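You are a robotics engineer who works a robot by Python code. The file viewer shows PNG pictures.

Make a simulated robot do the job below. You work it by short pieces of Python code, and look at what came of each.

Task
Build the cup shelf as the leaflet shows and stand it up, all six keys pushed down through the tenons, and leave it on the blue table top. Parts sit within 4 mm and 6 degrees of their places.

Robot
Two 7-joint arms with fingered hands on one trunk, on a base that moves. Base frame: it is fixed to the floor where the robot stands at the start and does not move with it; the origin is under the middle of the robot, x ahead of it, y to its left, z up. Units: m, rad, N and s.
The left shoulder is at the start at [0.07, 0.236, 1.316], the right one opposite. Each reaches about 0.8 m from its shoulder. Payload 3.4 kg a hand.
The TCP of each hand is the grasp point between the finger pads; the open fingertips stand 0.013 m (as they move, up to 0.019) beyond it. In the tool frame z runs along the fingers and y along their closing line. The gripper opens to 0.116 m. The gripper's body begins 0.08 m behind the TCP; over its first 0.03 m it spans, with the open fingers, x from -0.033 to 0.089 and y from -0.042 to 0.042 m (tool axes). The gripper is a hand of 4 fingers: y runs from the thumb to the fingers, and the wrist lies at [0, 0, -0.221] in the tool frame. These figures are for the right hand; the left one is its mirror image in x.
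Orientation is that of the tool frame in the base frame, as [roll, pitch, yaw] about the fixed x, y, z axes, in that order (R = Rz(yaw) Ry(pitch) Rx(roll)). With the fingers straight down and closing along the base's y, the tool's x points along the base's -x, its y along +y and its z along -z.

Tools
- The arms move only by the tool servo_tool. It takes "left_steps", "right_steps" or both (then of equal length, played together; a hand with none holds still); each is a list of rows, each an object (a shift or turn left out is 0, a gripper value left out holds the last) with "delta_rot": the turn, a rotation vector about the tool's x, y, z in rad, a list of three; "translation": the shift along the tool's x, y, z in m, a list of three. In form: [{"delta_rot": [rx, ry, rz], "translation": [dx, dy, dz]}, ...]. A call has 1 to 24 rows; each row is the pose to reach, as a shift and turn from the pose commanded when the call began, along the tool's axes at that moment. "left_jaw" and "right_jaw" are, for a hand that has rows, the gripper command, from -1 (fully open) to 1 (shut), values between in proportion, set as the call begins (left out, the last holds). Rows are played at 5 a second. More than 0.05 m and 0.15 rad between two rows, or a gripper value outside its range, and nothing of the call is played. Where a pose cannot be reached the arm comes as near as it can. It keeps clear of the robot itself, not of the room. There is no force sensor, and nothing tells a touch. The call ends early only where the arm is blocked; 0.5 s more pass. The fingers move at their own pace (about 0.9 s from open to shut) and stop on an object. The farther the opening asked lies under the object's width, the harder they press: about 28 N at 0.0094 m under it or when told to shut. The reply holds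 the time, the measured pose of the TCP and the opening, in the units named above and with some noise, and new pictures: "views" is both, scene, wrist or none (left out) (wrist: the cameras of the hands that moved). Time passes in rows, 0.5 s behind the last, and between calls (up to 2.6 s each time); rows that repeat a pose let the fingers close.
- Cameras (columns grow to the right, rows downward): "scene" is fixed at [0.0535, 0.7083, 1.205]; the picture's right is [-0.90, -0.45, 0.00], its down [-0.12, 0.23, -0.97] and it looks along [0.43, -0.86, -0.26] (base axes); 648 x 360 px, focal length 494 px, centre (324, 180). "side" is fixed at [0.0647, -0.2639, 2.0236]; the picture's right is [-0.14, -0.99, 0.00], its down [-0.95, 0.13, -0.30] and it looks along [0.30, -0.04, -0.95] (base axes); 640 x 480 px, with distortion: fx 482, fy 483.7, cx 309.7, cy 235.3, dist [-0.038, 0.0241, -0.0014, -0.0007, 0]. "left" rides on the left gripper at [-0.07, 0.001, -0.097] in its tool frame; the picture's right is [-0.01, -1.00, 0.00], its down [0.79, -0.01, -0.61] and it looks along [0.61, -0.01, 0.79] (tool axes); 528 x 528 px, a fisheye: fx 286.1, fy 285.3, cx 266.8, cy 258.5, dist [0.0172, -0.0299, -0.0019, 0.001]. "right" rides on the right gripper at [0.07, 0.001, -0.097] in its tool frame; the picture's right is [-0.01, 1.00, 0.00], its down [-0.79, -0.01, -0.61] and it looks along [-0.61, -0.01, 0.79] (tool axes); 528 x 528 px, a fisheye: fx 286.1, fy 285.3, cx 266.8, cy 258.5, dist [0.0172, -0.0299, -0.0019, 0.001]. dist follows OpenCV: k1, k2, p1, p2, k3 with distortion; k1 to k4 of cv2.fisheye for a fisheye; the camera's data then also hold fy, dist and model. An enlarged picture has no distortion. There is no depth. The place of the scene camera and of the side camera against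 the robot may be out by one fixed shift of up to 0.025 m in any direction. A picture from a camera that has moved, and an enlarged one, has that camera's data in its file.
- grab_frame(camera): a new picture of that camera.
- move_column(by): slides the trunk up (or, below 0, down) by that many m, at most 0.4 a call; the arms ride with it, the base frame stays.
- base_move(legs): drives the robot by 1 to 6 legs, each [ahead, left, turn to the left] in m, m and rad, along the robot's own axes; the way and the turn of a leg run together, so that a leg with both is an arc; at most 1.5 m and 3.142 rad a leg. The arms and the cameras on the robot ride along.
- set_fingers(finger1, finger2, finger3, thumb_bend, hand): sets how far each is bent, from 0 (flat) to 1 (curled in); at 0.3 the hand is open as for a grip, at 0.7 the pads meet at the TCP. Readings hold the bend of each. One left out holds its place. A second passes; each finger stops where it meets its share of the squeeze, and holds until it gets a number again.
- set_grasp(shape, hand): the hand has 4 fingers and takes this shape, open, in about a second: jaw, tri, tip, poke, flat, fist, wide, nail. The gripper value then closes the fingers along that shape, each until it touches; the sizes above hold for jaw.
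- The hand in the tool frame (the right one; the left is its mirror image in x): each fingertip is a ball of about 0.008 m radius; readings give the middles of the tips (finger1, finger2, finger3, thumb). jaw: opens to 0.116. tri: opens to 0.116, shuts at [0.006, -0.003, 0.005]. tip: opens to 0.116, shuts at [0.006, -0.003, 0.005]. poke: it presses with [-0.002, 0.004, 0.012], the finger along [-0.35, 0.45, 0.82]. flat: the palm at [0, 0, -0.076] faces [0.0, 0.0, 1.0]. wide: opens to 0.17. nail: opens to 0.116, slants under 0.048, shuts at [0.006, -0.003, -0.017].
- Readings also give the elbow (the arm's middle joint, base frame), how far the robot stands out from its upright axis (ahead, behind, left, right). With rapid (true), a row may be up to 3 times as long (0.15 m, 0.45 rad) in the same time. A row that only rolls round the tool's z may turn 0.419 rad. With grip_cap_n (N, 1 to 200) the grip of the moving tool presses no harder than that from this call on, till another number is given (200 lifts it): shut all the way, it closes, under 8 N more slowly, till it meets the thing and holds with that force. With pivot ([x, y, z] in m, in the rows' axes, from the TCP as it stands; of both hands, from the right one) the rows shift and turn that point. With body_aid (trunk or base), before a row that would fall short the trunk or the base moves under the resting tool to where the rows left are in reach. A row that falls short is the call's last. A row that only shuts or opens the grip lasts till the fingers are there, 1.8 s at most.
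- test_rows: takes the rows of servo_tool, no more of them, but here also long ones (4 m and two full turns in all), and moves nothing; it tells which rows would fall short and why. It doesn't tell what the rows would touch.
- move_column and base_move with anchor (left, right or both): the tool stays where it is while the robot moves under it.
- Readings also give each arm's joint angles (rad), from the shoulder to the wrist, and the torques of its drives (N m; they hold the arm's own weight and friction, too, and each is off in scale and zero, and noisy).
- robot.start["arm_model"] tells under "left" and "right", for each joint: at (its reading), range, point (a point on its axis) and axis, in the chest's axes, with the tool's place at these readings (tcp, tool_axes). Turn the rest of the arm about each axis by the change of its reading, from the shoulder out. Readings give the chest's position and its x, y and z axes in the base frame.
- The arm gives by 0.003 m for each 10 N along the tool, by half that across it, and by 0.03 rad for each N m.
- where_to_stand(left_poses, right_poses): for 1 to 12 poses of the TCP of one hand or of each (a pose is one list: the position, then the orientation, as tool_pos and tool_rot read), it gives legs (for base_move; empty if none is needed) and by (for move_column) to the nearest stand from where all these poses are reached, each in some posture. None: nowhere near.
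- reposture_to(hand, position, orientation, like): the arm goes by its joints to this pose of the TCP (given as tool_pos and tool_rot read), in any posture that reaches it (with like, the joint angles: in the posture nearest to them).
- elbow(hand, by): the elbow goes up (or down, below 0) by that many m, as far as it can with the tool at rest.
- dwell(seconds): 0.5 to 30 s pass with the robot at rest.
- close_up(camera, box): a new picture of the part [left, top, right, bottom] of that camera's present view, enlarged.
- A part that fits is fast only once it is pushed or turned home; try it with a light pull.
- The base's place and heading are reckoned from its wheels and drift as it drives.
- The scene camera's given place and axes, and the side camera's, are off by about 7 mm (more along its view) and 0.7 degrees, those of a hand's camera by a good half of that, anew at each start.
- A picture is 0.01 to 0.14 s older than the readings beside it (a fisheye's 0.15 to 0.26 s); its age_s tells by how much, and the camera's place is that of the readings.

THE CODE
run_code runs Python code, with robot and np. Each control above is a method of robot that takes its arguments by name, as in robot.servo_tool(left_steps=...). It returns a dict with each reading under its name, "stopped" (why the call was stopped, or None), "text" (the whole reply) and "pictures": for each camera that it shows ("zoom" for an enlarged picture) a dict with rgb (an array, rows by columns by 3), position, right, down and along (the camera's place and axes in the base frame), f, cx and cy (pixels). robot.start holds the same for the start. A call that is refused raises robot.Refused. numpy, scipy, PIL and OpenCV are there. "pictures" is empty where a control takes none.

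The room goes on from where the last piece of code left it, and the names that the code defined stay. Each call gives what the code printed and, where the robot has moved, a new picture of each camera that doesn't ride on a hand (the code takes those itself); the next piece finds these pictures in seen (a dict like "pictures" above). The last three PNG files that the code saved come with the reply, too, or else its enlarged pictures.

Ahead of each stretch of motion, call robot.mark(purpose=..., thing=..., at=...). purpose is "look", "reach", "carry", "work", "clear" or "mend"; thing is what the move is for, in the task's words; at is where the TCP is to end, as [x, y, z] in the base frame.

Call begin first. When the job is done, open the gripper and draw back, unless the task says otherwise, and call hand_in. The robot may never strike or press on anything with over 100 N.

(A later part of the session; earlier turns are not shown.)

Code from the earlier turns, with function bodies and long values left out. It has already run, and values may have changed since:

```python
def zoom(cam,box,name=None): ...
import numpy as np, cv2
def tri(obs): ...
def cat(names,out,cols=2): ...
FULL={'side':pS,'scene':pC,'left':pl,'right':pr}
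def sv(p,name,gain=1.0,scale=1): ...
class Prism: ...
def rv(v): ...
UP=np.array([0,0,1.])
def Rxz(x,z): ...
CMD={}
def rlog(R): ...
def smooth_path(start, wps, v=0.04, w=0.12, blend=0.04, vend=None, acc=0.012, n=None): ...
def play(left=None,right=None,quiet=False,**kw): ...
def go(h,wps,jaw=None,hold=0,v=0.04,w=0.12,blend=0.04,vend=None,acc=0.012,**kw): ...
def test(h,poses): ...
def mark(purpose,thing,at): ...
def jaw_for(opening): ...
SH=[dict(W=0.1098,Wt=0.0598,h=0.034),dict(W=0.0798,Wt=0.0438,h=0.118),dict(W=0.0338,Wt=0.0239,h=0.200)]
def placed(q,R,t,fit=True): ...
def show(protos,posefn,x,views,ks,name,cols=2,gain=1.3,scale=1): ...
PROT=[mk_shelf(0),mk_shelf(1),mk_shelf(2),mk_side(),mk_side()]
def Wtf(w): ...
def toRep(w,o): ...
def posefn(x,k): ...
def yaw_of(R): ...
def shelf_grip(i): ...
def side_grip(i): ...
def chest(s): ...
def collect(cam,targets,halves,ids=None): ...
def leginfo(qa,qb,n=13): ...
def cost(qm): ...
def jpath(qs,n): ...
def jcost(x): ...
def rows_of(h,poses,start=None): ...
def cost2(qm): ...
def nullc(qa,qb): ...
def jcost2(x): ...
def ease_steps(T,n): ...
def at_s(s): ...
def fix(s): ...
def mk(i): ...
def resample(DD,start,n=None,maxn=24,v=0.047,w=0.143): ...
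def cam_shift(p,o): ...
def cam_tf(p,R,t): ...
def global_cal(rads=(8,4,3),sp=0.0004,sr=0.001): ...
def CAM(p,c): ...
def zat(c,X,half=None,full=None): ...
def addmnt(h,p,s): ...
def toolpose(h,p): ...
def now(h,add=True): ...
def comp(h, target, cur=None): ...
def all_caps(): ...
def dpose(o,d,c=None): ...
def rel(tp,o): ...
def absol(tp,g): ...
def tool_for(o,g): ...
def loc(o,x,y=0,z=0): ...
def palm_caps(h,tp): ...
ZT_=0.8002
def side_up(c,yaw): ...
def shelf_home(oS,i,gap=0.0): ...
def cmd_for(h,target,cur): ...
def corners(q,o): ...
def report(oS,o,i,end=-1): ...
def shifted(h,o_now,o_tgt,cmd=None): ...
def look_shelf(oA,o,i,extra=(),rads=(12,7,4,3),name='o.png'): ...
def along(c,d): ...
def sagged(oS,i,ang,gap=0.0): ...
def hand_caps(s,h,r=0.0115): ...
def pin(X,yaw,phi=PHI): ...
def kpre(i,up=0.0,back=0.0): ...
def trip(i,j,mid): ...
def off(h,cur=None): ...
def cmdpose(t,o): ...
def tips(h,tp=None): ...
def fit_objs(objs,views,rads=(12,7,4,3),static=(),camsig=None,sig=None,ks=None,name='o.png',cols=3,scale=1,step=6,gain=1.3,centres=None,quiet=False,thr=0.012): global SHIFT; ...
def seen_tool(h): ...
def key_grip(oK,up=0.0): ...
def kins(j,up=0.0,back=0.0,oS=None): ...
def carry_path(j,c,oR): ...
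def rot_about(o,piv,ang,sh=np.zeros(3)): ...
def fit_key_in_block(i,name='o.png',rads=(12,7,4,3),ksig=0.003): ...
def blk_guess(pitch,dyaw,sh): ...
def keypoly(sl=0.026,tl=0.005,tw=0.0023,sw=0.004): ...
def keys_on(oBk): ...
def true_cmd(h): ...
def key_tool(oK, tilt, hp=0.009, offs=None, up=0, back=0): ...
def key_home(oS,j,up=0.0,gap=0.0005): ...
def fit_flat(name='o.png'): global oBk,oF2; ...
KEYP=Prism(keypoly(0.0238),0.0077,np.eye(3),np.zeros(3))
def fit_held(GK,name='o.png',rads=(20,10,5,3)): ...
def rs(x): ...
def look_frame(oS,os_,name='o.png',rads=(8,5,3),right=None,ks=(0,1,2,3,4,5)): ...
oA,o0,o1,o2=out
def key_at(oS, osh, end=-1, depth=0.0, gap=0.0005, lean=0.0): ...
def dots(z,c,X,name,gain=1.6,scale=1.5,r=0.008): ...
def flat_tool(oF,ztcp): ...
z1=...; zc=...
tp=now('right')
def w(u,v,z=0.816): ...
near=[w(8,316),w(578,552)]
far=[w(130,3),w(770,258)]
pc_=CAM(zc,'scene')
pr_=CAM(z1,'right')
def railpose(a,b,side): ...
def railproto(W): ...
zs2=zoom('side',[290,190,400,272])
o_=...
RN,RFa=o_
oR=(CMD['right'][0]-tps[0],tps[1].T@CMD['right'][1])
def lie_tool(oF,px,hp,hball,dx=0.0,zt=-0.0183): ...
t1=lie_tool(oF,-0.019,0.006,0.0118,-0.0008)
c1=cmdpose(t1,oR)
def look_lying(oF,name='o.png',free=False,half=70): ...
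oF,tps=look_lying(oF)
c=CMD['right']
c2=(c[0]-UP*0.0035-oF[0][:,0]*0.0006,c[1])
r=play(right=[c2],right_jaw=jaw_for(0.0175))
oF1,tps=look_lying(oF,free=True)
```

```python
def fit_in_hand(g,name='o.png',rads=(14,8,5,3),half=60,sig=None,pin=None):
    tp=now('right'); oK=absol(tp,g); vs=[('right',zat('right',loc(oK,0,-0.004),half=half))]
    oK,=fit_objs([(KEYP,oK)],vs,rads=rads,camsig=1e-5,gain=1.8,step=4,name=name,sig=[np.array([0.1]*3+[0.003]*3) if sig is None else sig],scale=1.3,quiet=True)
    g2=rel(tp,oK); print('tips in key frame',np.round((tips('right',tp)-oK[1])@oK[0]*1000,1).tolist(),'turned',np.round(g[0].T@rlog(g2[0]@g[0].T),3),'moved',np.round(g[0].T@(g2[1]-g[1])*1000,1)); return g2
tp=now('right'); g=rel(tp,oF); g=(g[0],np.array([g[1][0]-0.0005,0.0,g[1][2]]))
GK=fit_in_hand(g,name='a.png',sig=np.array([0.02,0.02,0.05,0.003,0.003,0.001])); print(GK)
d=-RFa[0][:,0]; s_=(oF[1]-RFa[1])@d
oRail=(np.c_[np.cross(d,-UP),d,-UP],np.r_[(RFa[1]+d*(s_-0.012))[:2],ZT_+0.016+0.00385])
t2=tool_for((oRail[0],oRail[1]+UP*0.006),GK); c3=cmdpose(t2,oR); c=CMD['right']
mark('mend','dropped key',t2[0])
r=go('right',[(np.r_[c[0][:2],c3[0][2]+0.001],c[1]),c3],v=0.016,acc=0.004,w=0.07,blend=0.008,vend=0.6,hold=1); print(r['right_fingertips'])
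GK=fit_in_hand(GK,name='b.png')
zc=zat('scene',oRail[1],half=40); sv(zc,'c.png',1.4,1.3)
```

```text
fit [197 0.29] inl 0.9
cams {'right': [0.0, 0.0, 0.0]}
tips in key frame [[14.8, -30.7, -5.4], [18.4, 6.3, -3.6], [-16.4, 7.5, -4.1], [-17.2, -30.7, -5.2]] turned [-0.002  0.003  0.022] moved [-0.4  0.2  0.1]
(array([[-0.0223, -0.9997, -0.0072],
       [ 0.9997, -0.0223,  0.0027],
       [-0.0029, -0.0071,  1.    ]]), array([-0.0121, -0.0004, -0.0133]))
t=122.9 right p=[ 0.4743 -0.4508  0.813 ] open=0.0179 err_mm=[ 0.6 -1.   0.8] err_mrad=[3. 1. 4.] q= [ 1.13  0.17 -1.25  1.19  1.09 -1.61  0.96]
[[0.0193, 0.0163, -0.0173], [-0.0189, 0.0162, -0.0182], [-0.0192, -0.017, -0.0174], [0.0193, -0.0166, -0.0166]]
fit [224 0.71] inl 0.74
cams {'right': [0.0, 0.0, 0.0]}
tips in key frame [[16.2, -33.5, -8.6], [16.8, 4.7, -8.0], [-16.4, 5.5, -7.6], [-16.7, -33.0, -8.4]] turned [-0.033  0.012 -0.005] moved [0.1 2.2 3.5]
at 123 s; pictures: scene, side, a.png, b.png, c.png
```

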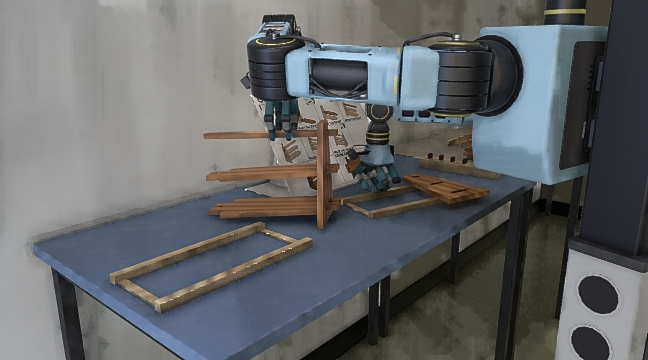

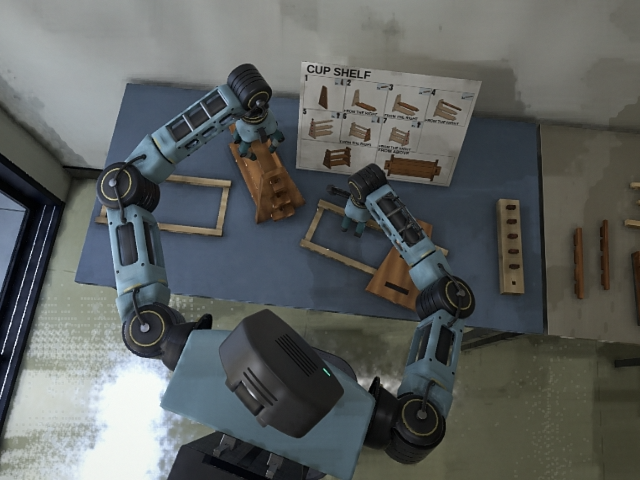

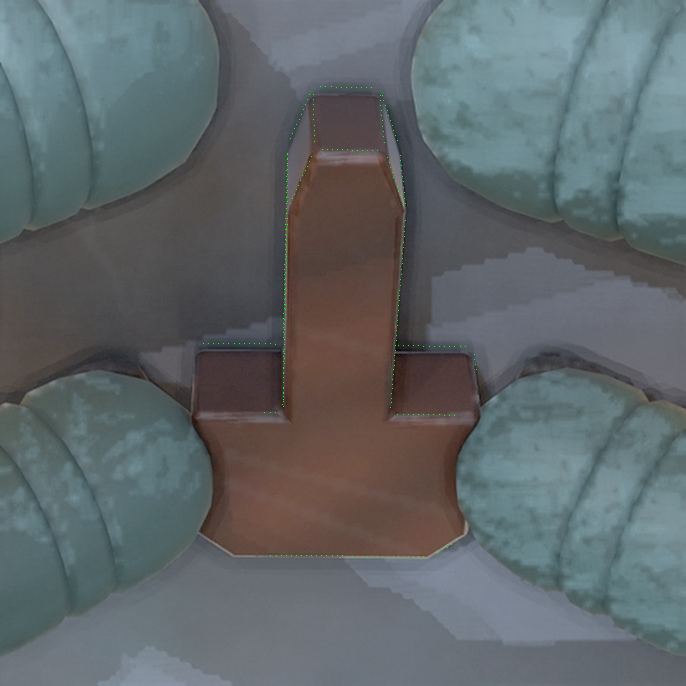

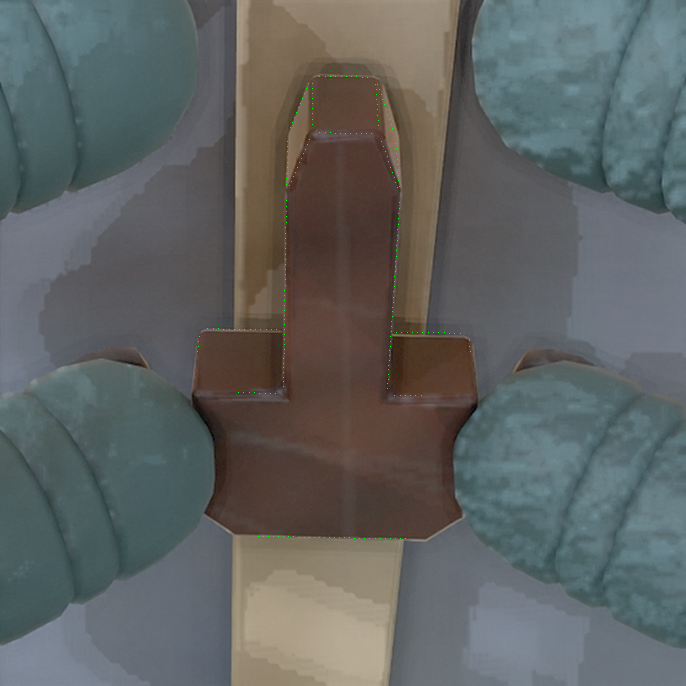

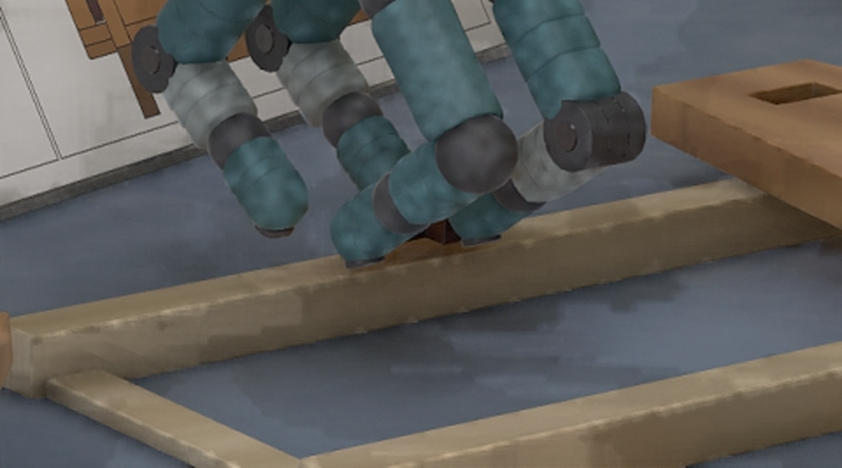

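```python
tp=now('right'); oKn=absol(tp,GK)
oKn,tps=look_lying(oKn,name='a.png',free=True)
print('gap to rail',oKn[1][2]-0.00385-ZT_-0.016,'lateral',(oKn[1]-RFa[1])@RFa[0][:,1])
gap=np.clip(oKn[1][2]-0.00385-ZT_-0.016,0.002,0.005); lat=(oKn[1]-RFa[1])@RFa[0][:,1]
c=CMD['right']; c4=(c[0]-UP*gap-RFa[0][:,1]*np.clip(lat,-0.0015,0.0015),c[1])
mark('mend','dropped key',c4[0])
r=play(right=[(0.4*c[0]+0.6*c4[0],c[1]),c4])
oR=(c[0]-tps[0],tps[1].T@c[1])
oRail=(oRail[0],np.r_[(oKn[1]-RFa[0][:,1]*lat)[:2],ZT_+0.016+0.00385])
t5=lie_tool(oRail,0.019,0.0075,0.0065,zt=-0.0178); c5=cmdpose(t5,oR)
P=[c4,c4]+smooth_path(c4,[c5],v=0.014,acc=0.005,vend=0.5)
mark('mend','dropped key',t5[0])
r=play(right=P+[P[-1]],right_jaw=jaw_for(0.030)); print(r['right_fingertips'])
oF,tps=look_lying(oRail,name='b.png')
```

```text
fit [331 0.37][480 0.64][267 0.44][270 0.44] inl 0.88
cams {'right': [-0.4, 0.3, 0.4], 'scene': [-0.0, 0.0, 0.1], 'side': [0.1, -0.0, 0.1]}
tips in key frame [[16.4, -33.8, -9.5], [16.6, 4.4, -8.5], [-16.6, 4.9, -8.2], [-16.5, -33.6, -9.3]] seen-cmd [ 0.4 -1.   0.7] [1.6 0.7 2.7] key [ 0.4664 -0.4637  0.8219]
gap to rail 0.001853716063900182 lateral -0.00043211163555608643
t=123.5 right p=[ 0.4718 -0.4503  0.813 ] open=0.0176 err_mm=[-1.5 -0.7  2.8] err_mrad=[ 2. -1.  4.] q= [ 1.13  0.18 -1.25  1.2   1.09 -1.61  0.97]
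t=125.8 right p=[ 0.4515 -0.4852  0.8038] open=0.0300 err_mm=[-0.2 -0.3 -0.4] err_mrad=[-4. -0.  1.] q= [ 1.12  0.3  -1.26  1.31  1.1  -1.6   0.98]
[[0.0189, 0.0232, -0.0181], [-0.0193, 0.0228, -0.0177], [-0.0189, -0.023, -0.0172], [0.0191, -0.0228, -0.0165]]
fit [455 0.66][504 0.64][331 0.48][319 0.69] inl 0.84
cams {'right': [1.1, -0.6, -0.7], 'scene': [-0.1, -0.0, 0.1], 'side': [-0.0, 0.0, 0.0]}
tips in key frame [[23.9, 7.5, -3.7], [24.1, 45.7, -3.5], [-21.7, 46.0, -2.9], [-22.1, 8.0, -2.0]] seen-cmd [ 1.3 -0.3  1.3] [-3.7  0.5  0.3] key [ 0.4666 -0.4621  0.8199]
at 126 s; pictures: scene, side, a.png, b.png
```

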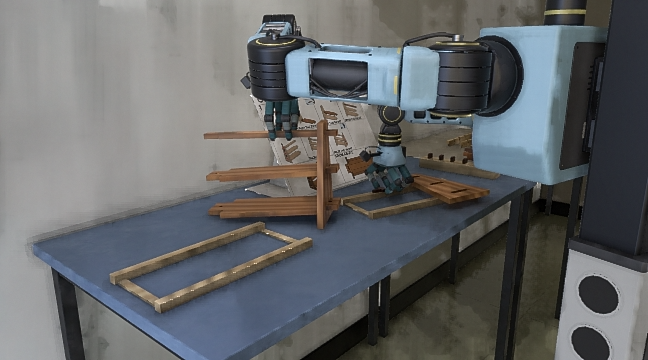

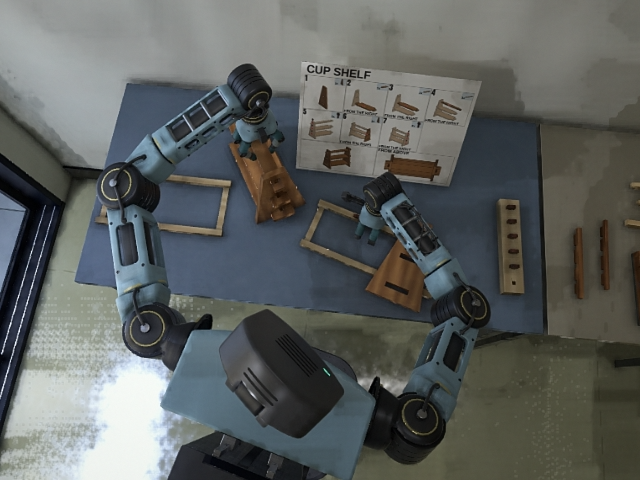

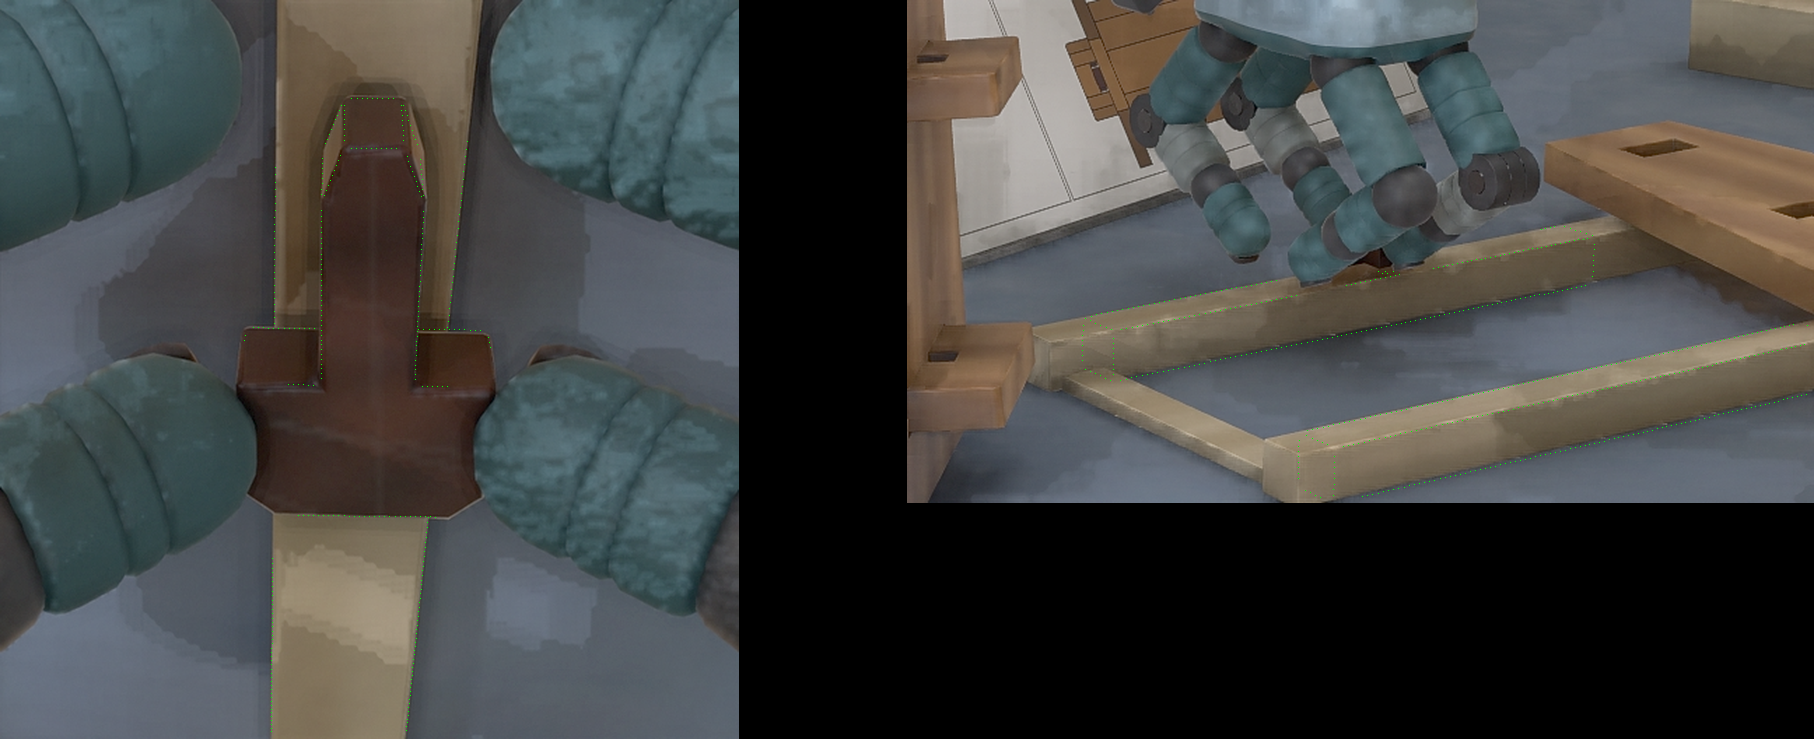

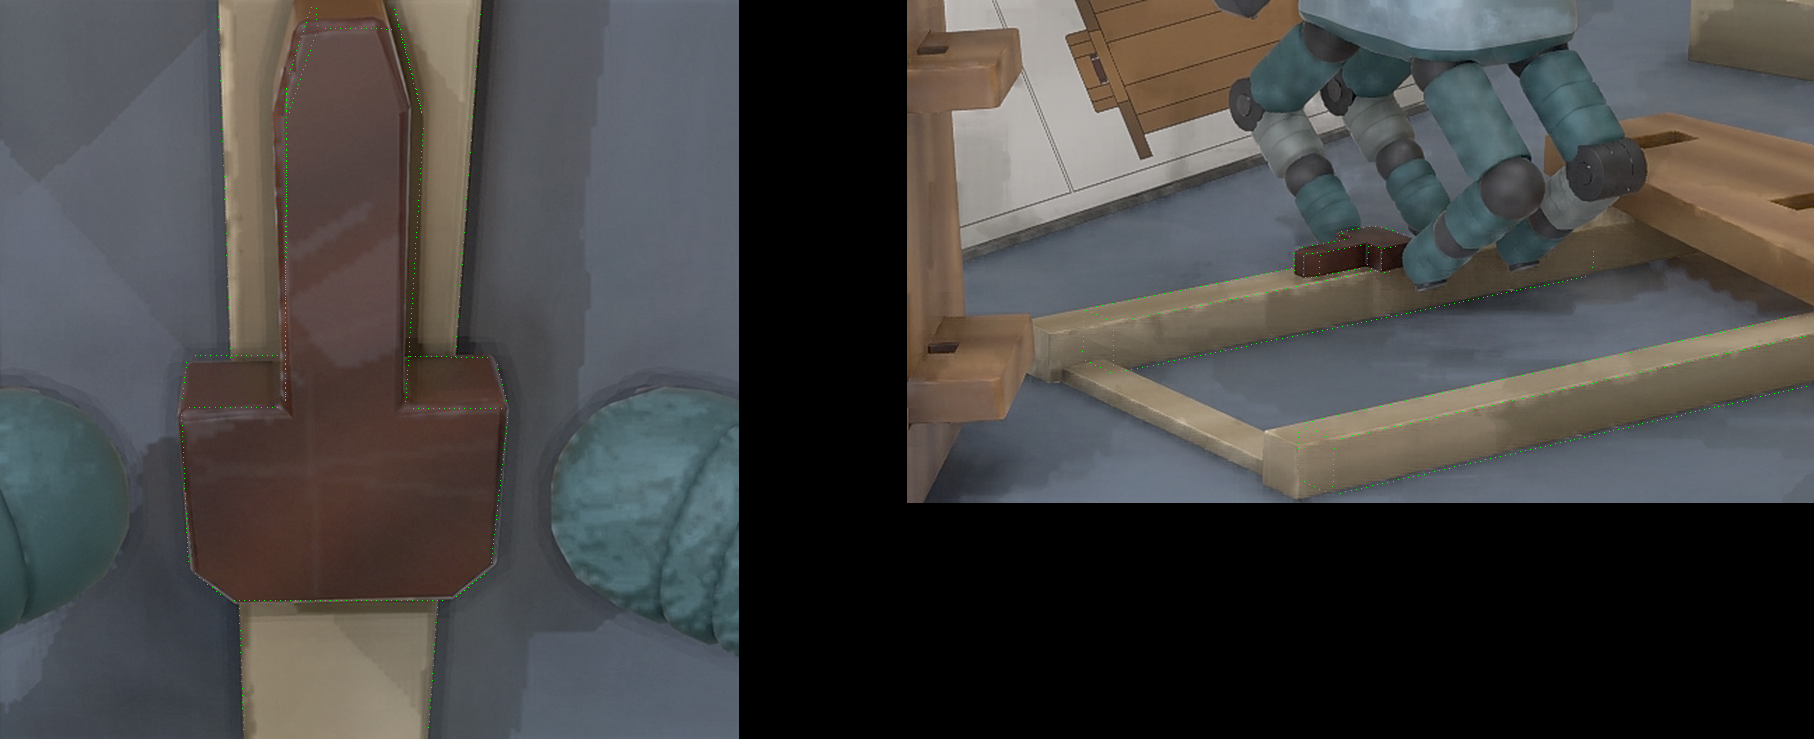

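```python
c=CMD['right']; c6=(c[0]-UP*0.0011+oF[0][:,1]*0.0012-oF[0][:,0]*0.0008,c[1])
mark('mend','dropped key',c6[0])
r=play(right=[c6,c6,c6],right_jaw=jaw_for(0.0165)); print(r['right_fingertips'])
r=play(right=[c6]); print(r['right_fingertips'])
oF1,tps=look_lying(oF,name='a.png',free=True)
GK=rel(tps,oF1); print(GK)
```

```text
t=127.0 right p=[ 0.4496 -0.488   0.8038] open=0.0154 err_mm=[-0.7 -2.5  0.7] err_mrad=[-5.  0.  1.] q= [ 1.11  0.31 -1.26  1.31  1.1  -1.6   0.98]
[[0.0196, 0.017, -0.0183], [-0.0189, 0.0086, -0.0221], [-0.019, -0.0103, -0.0215], [0.0187, -0.0158, -0.0182]]
t=127.9 right p=[ 0.4497 -0.4879  0.8039] open=0.0176 err_mm=[-0.6 -2.4  0.8] err_mrad=[-5.  0.  1.] q= [ 1.11  0.31 -1.26  1.31  1.1  -1.6   0.98]
[[0.019, 0.0173, -0.0185], [-0.0194, 0.0148, -0.0182], [-0.0188, -0.0156, -0.0184], [0.0192, -0.0169, -0.0174]]
fit [364 0.41][496 0.65][340 0.47][269 0.47] inl 0.91
cams {'right': [0.2, 0.0, -0.1], 'scene': [-0.1, -0.0, 0.0], 'side': [0.0, -0.0, 0.1]}
tips in key frame [[17.7, 10.2, -2.9], [15.0, 48.6, -2.0], [-15.4, 47.8, -1.8], [-16.5, 9.8, -1.2]] seen-cmd [ 0.9 -1.7  1.3] [-4.7 -0.4 -0.4] key [ 0.4663 -0.4621  0.8201]
(array([[ 0.0053, -0.9999, -0.0132],
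       [ 0.9999,  0.0055, -0.016 ],
       [ 0.016 , -0.0131,  0.9998]]), array([ 0.0291, -0.0005, -0.0158]))
at 128 s; pictures: scene, side, a.png
```

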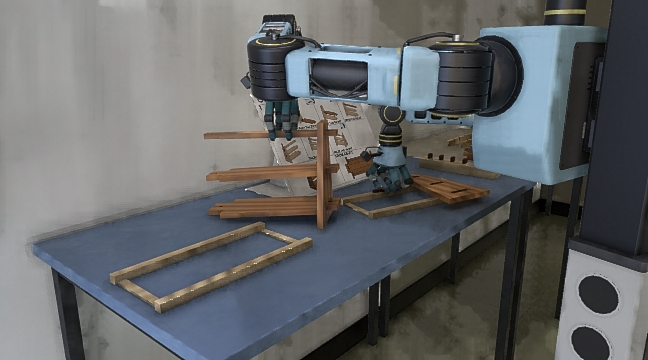

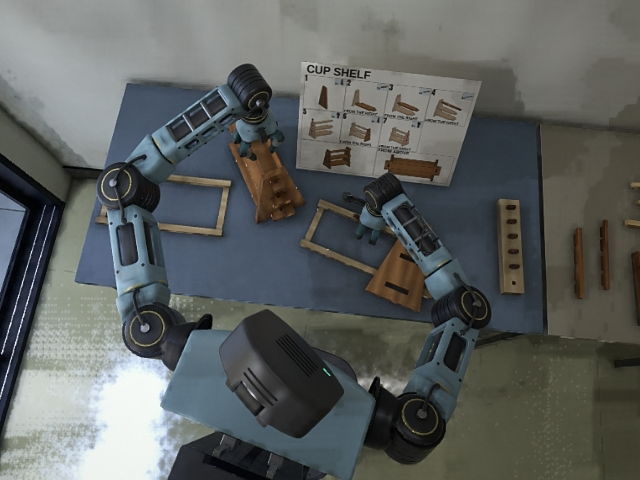

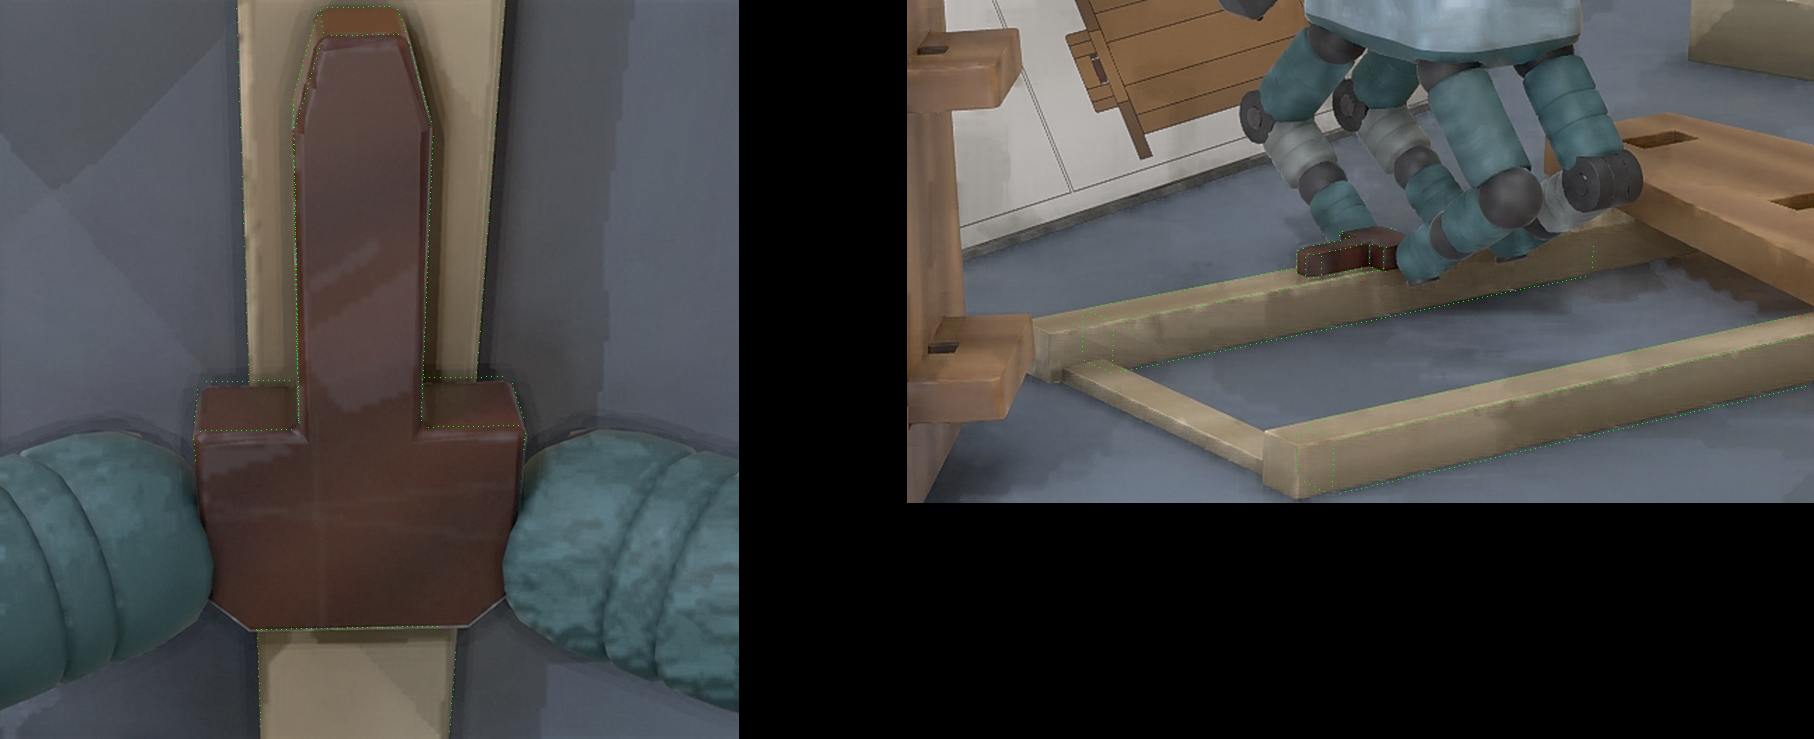

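```python
GK0=fit_in_hand(GK,name=None,half=75)
c=CMD['right']; c7=(c[0]+UP*0.02,c[1]); mark('carry','key for the top tenon of the first side',c7[0])
r=go('right',[c7],v=0.008,acc=0.004); print(r['right_fingertips'])
GK1=fit_in_hand(GK0,name='a.png',half=75)
out=look_frame(oA,[o0,o1,o2],name=None); oA,o0,o1,o2=out
kp=key_at(oA,o2,depth=-0.008,gap=0.0035,lean=0.11); tK=tool_for(kp,GK); print(tK)
c0=CMD['right']; dR=rlog(tK[1]@c0[1].T); print(np.linalg.norm(dR))
wps=[(c0[0]+np.array([-0.005,0.0,0.07]),rv(dR*0.12)@c0[1]),(tK[0]+np.array([-0.055,-0.075,0.0]),rv(dR*0.8)@c0[1]),(tK[0]+np.array([-0.022,-0.008,0.008]),tK[1]),tK]
P=smooth_path(c0,wps,v=0.035,w=0.11,blend=0.07,vend=0.4); print(len(P)); r=test('right',P[:24])
```

```text
fit [270 0.64] inl 0.75
cams {'right': [-0.0, 0.0, 0.0]}
tips in key frame [[17.4, 10.2, -2.0], [14.4, 48.6, -0.6], [-15.9, 47.6, -1.8], [-16.8, 9.6, -2.0]] turned [-0.018  0.047 -0.006] moved [0.3 0.2 0.2]
t=129.1 right p=[ 0.4507 -0.4856  0.8242] open=0.0175 err_mm=[ 0.4 -0.1  1.1] err_mrad=[-5.  0.  1.] q= [ 1.14  0.31 -1.24  1.34  1.12 -1.64  1.  ]
[[0.0186, 0.0178, -0.0178], [-0.0194, 0.0148, -0.0182], [-0.0188, -0.0156, -0.0184], [0.0192, -0.0169, -0.0174]]
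fit [254 0.47] inl 0.85
cams {'right': [0.0, 0.0, 0.0]}
tips in key frame [[18.2, 10.4, -2.0], [14.7, 48.2, 0.5], [-15.7, 47.3, -0.7], [-16.5, 9.4, -2.7]] turned [-0.046 -0.003 -0.   ] moved [-0.3  0.4  1.1]
fit [206 0.35][200 0.58][312 0.37][414 0.21][382 0.25][722 0.35][295 0.23][309 0.18][54 0.81] inl 0.91
cams {'left': [0.9, 0.5, -0.1], 'scene': [-0.1, 0.0, 0.0], 'side': [-0.0, -0.1, -0.0]}
obj 0 moved [-1.6  3.4  0.5 -0.7 -0.1 -0.1] sd [1.2 1.  1.2 0.3 0.3 0.3]
obj 1 moved [-0.4  0.2 -0.4 -0.4  0.  -0.1] sd [1.3 1.1 1.8 0.3 0.3 0.3]
obj 2 moved [-0.8  2.8  1.2 -0.3  0.3 -0.4] sd [1.4 1.  1.6 0.3 0.3 0.3]
obj 3 moved [ 4.  -1.2  7.4 -0.1  1.4  0.3] sd [4.6 2.1 1.3 0.3 0.3 0.3]
tenon tip: out/left/up mm [5.86 0.06 1.89]  roll/pitch/yaw mrad [-1.7 65.5 -0.4]
tenon tip: out/left/up mm [0.46 0.78 2.47]  roll/pitch/yaw mrad [-2.6 71.6 -0.7]
tenon tip: out/left/up mm [0.3  0.33 0.19]  roll/pitch/yaw mrad [20.5 -2.7 -0.4]
side foot [-7.6 -2.3 -0.2] tilt [-9.9 35.8 -0.4]
(array([ 0.5298, -0.2508,  1.0677]), array([[ 0.056 , -0.282 ,  0.9578],
       [ 0.021 ,  0.9594,  0.2813],
       [-0.9982,  0.0044,  0.0597]]))
2.6450059069230583
29
every row is in reach
right fingertips at the last pose, as now bent (base frame): [[0.475, -0.267, 1.057], [0.476, -0.274, 1.094], [0.481, -0.303, 1.09], [0.482, -0.3, 1.052]]
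at 129 s; pictures: scene, side, a.png
```

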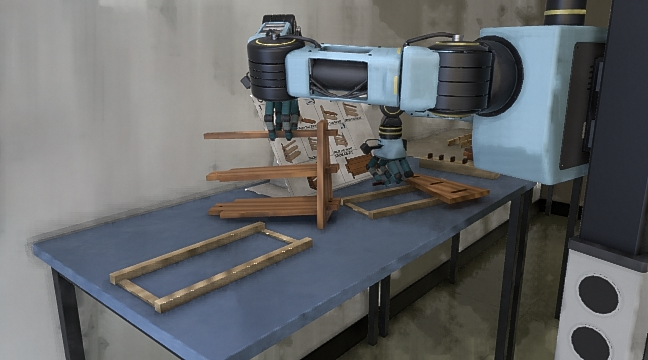

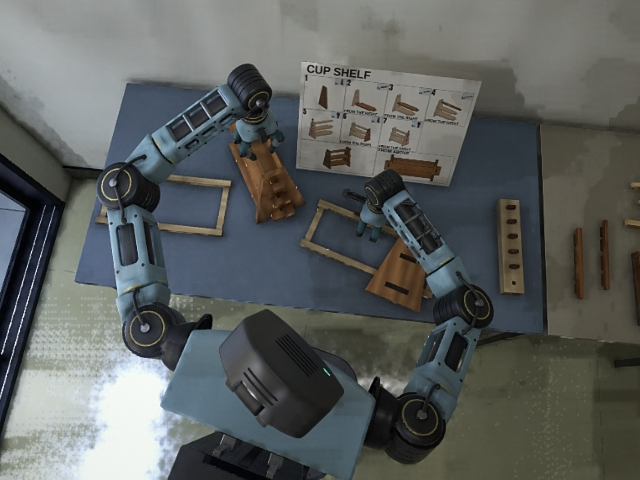

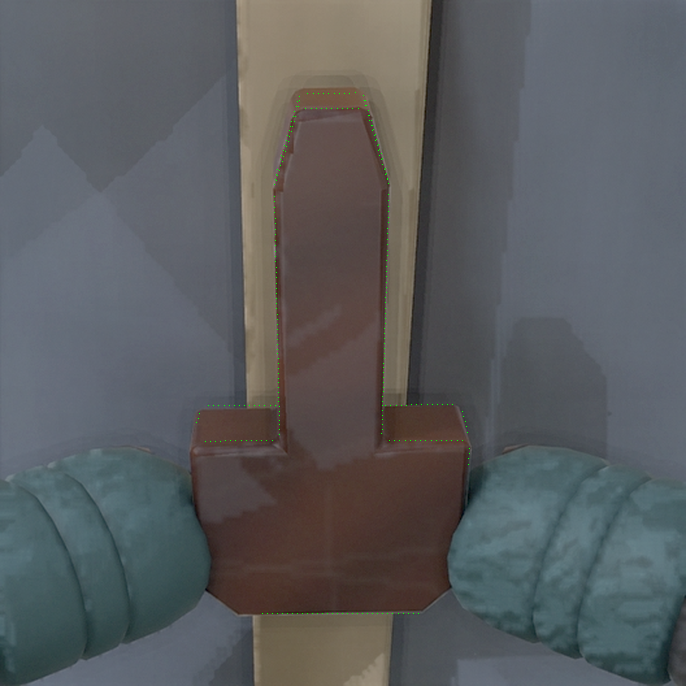

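```python
GK=(0.5*(GK0[0]+GK[0]),0.5*(GK0[1]+GK[1])); U_,_,Vt_=np.linalg.svd(GK[0]); GK=(U_@Vt_,GK[1])
kp=key_at(oA,o2,depth=-0.009,gap=0.005,lean=0.11); tK=tool_for(kp,GK)
dR=rlog(tK[1]@c0[1].T)
wps=[(c0[0]+np.array([-0.008,0.01,0.085]),rv(dR*0.22)@c0[1]),(tK[0]+np.array([-0.05,-0.055,0.008]),rv(dR*0.86)@c0[1]),tK]
P=smooth_path(c0,wps,v=0.04,w=0.135,blend=0.07,vend=0.35,acc=0.016); print(len(P))
for p_,R_ in P[2::2]:
    cam=p_+R_@[0.089,0,-0.097]; kt=loc(absol((p_,R_),GK),0,-0.024); print(np.round((cam-oA[1])@oA[0]*1000),np.round((kt-oA[1])@oA[0]*1000),np.round(cam,3))
r=test('right',P[:24])
```

```text
23
[ 149. -108.   98.] [  72. -153.  109.] [ 0.464 -0.382  0.952]
[168. -79. 122.] [ 102. -138.  118.] [ 0.434 -0.36   0.973]
[176. -47. 138.] [ 123. -116.  119.] [ 0.41  -0.333  0.981]
[178. -19. 150.] [140. -92. 116.] [ 0.391 -0.309  0.984]
[178.   0. 160.] [158. -72. 111.] [ 0.376 -0.294  0.984]
[179.  10. 166.] [176. -54. 105.] [ 0.368 -0.286  0.985]
[182.  13. 168.] [196. -39.  96.] [ 0.366 -0.284  0.988]
[186.  10. 160.] [214. -26.  82.] [ 0.375 -0.284  0.992]
[182.   6. 135.] [218. -13.  55.] [ 0.4   -0.282  0.987]
[175.   3. 108.] [216.  -4.  29.] [ 0.425 -0.277  0.979]
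[171.   2.  94.] [214.   0.  16.] [ 0.439 -0.275  0.975]
every row is in reach
right fingertips at the last pose, as now bent (base frame): [[0.508, -0.24, 1.049], [0.507, -0.243, 1.087], [0.515, -0.272, 1.087], [0.518, -0.273, 1.049]]
at 129 s; pictures: scene, side
```

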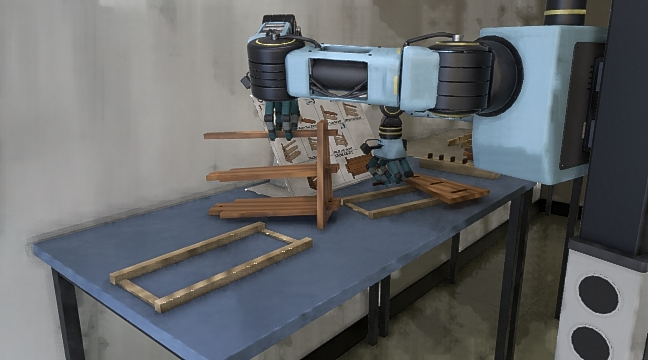

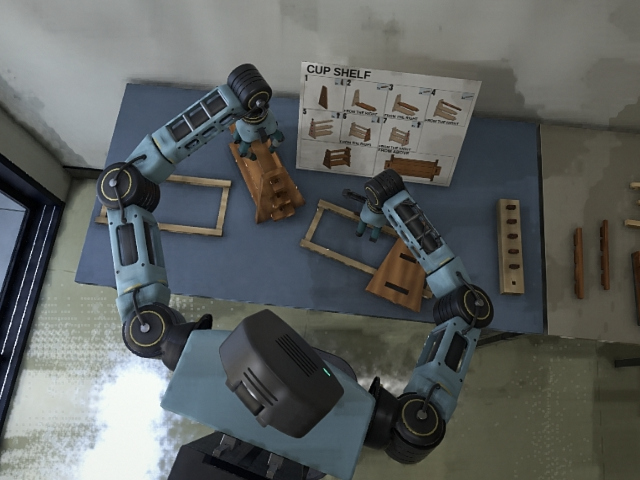

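```python
mark('carry','key for the top tenon of the first side',tK[0])
r=play(right=P+[P[-1]]); print(r['right_fingertips'])
tp=now('right'); oK=absol(tp,GK)
z1=zat('right',loc(oK,0,-0.018),half=110); sv(z1,'z1.png',1.6,1.4); z3=zat('scene',loc(oK,0,-0.018),half=30); sv(z3,'z3.png',1.4,1.3); cat(['z1.png','z3.png'],'z.png',2)
```

```text
t=134.2 right p=[ 0.5284 -0.2522  1.0694] open=0.0175 err_mm=[-0.3 -0.5  0.8] err_mrad=[-1. -1. -0.] q= [ 1.73  0.17 -1.96  1.97 -0.29 -1.08  0.49]
[[0.0186, 0.0178, -0.0178], [-0.0194, 0.0148, -0.0182], [-0.0188, -0.0156, -0.0184], [0.0192, -0.0169, -0.0174]]
at 134 s; pictures: scene, side, z1.png, z3.png, z.png
```

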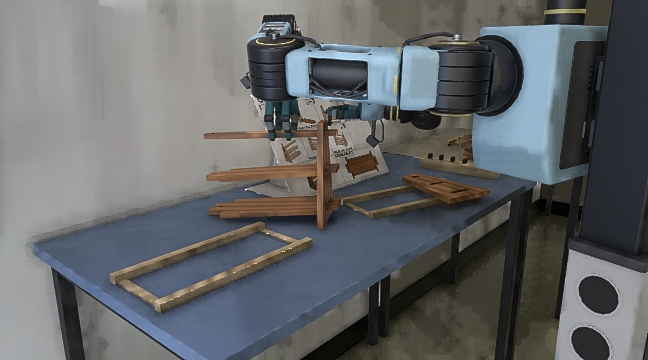

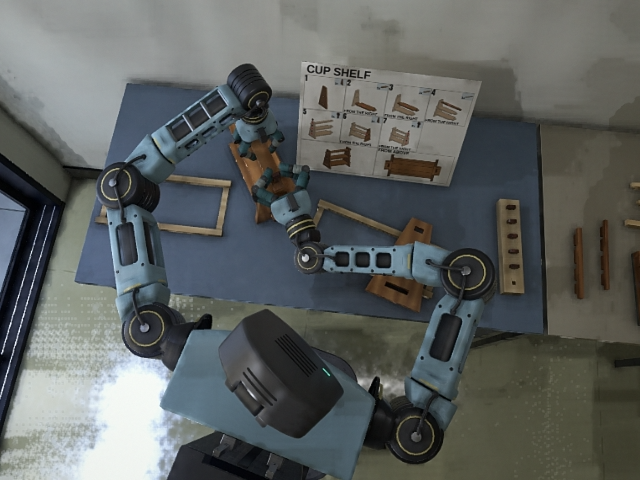

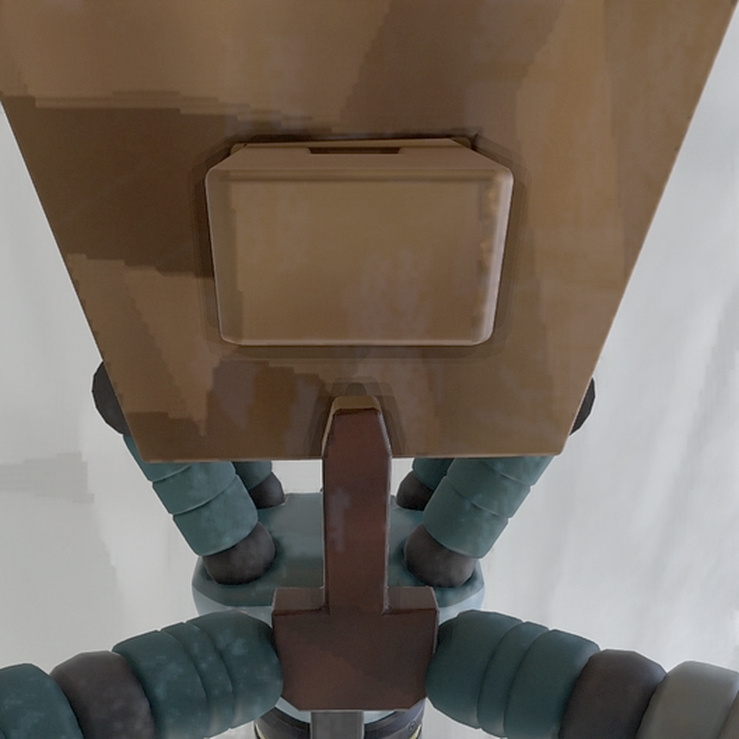

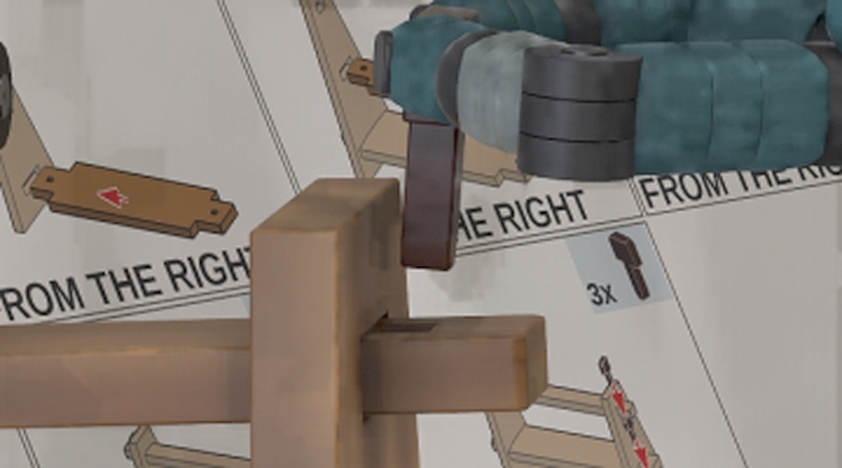

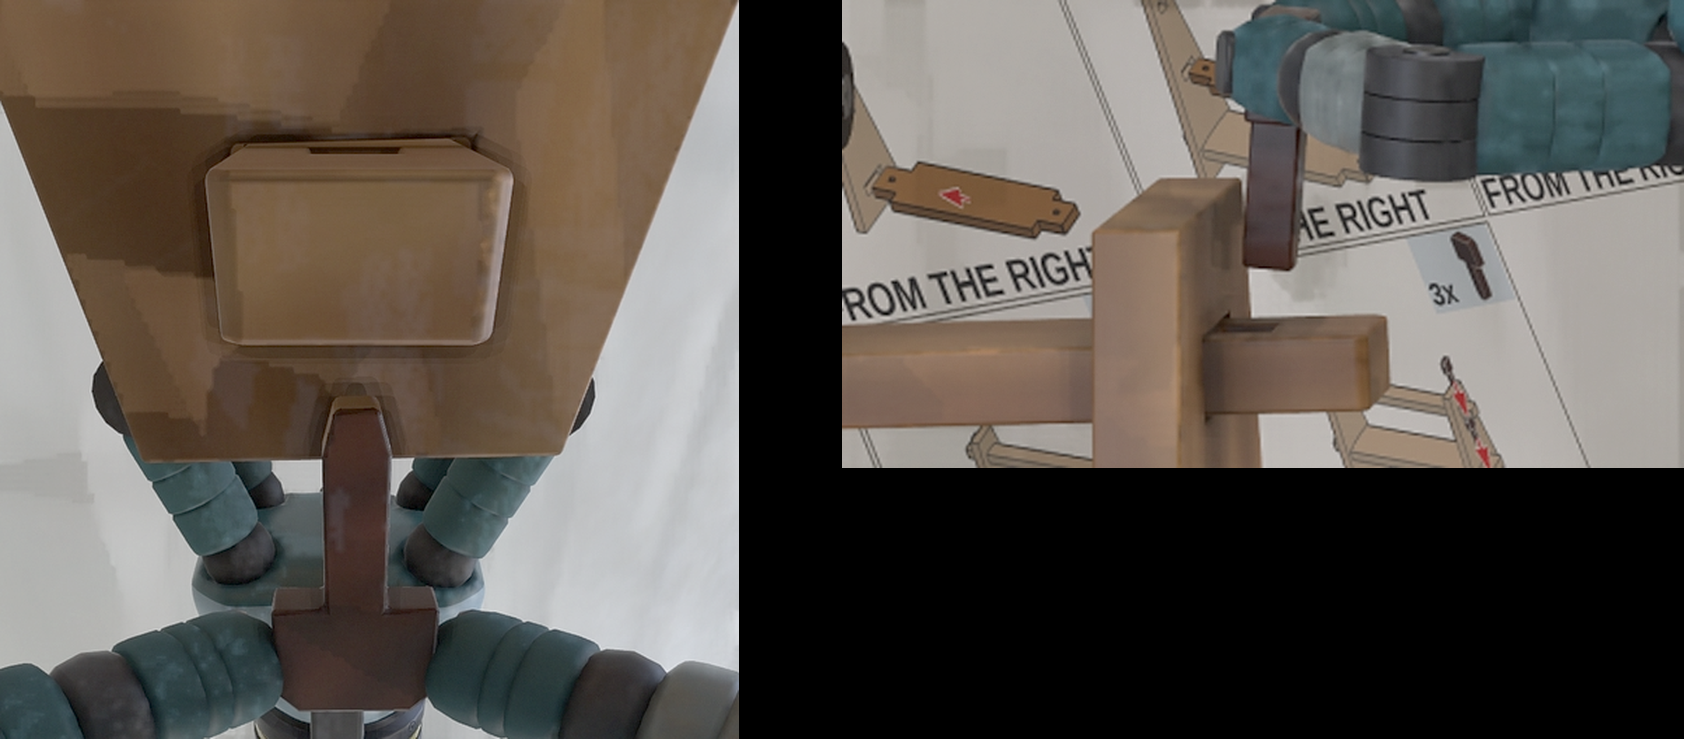

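```python
def key_report(oS,osh,oK,end=-1):
    k0=key_at(oS,osh,end,0,0,0); R=k0[0]; P0=loc(k0,0,-0.0238,0.00385); Pk=loc(oK,0,-0.0238,0.00385); e=(Pk-P0)@R
    rr=R.T@rlog(oK[0]@R.T)
    hole=(loc(osh,end*0.1339)-oS[1])@oS[0][:,2]-0.0069
    print(f'tip: lateral {e[0]*1000:.2f} above {e[1]*1000:.2f} gap {-e[2]*1000:.2f} | lean {-rr[0]:.3f} yaw {rr[1]:.3f} roll {rr[2]:.3f} | hole outer wall {hole*1000+4.5:.2f}'); return e,rr
def look_key(oS,osh,i,oK,PS=3,end=-1,name='o.png',rads=(12,7,4,3),ksig=0.003,half=100,extra=(),static=()):
    tp=now('right'); h=SH[i]['h']
    vs=[('right',zat('right',loc(oK,0,-0.018),half=half)),('scene',zat('scene',loc(oK,0,-0.018),half=54)),('right',FULL['right']),('scene',zat('scene',loc(oS,0.04 if i else 0.19),half=54)),('side',zat('side',loc(oS,0.1))),('scene',zat('scene',loc(osh,0),half=80))]
    out=fit_objs([(PROT[PS],oS),(PROT[i],osh),(KEYP,oK)]+list(extra),vs,rads=rads,ks=[0,1],cols=2,scale=1.4,name=name,camsig=0.0007,step=4,gain=1.5,quiet=True,static=static,sig=[np.array([0.02]*3+[0.003]*3)]*2+[np.array([0.08]*3+[ksig]*3)]+[np.array([0.02]*3+[0.003]*3)]*len(extra),centres=[loc(oS,h),loc(osh,end*0.13),oK[1]]+[e[1][1] for e in extra])
    key_report(out[0],out[1],out[2],end); tps=seen_tool('right')
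    print('tips vs side (h,lat,face)',np.round((tips('right',tps)-out[0][1])@out[0][0]*1000-[0,0,6.9],1).tolist())
    print('tips in key frame',np.round((tips('right',tps)-out[2][1])@out[2][0]*1000,1).tolist())
    return out
oA,o2,oK=look_key(oA,o2,2,oK)
```

```text
fit [475 0.52][370 0.27][272 0.60][287 0.19][286 0.64][548 0.31] inl 0.88
cams {'right': [-1.7, 0.8, 0.4], 'scene': [0.1, -0.0, -0.1], 'side': [0.2, -0.1, 0.0]}
tip: lateral -1.32 above 10.58 gap 5.11 | lean 0.122 yaw -0.013 roll -0.005 | hole outer wall 9.14
tips vs side (h,lat,face) [[249.9, 19.0, 15.3], [287.7, 15.8, 19.1], [286.9, -14.6, 19.5], [249.2, -15.7, 15.0]]
tips in key frame [[18.2, 10.6, -2.4], [14.8, 48.6, -1.6], [-15.6, 47.7, -1.7], [-16.5, 9.6, -1.8]]
at 134 s; pictures: o.png
```

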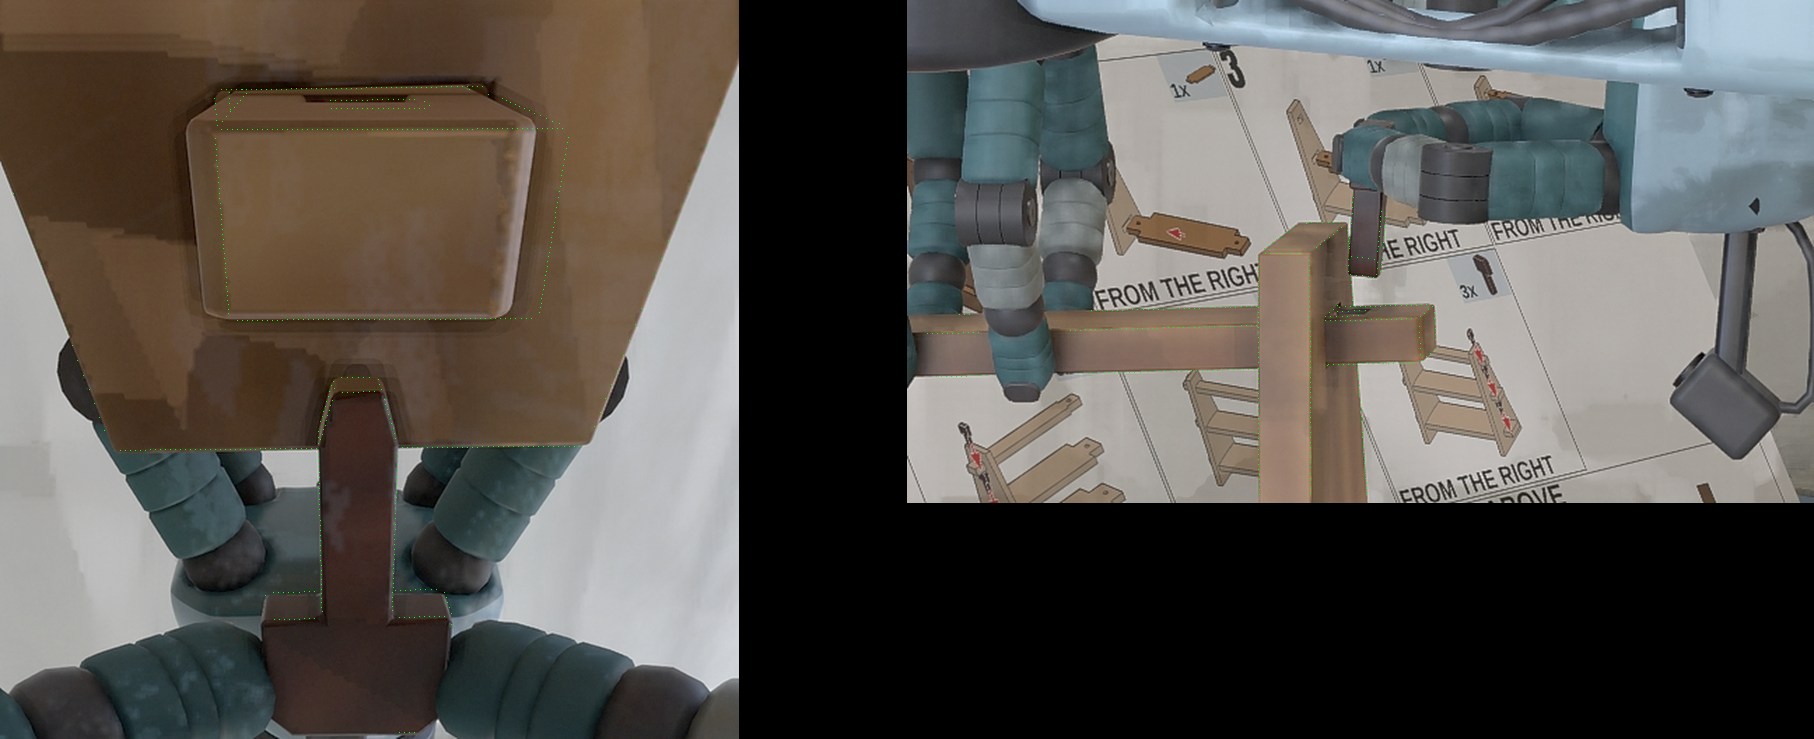

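```python
o2=shelf_home(oA,2)
oA,o2,oK=look_key(oA,o2,2,oK,rads=(30,16,8,4,3))
```

```text
fit [519 0.39][374 0.32][280 0.47][291 0.21][278 0.37][551 0.25] inl 0.9
cams {'right': [-1.9, 1.7, 0.2], 'scene': [0.1, 0.1, -0.1], 'side': [0.2, -0.4, 0.0]}
tip: lateral 0.48 above 10.58 gap 5.16 | lean 0.111 yaw -0.006 roll -0.001 | hole outer wall 8.41
tips vs side (h,lat,face) [[250.0, 18.8, 15.3], [287.8, 15.5, 19.1], [286.9, -14.9, 19.5], [249.1, -15.8, 15.1]]
tips in key frame [[18.3, 10.5, -2.6], [14.8, 48.4, -2.2], [-15.6, 47.5, -2.5], [-16.4, 9.4, -2.3]]
at 134 s; pictures: o.png
```

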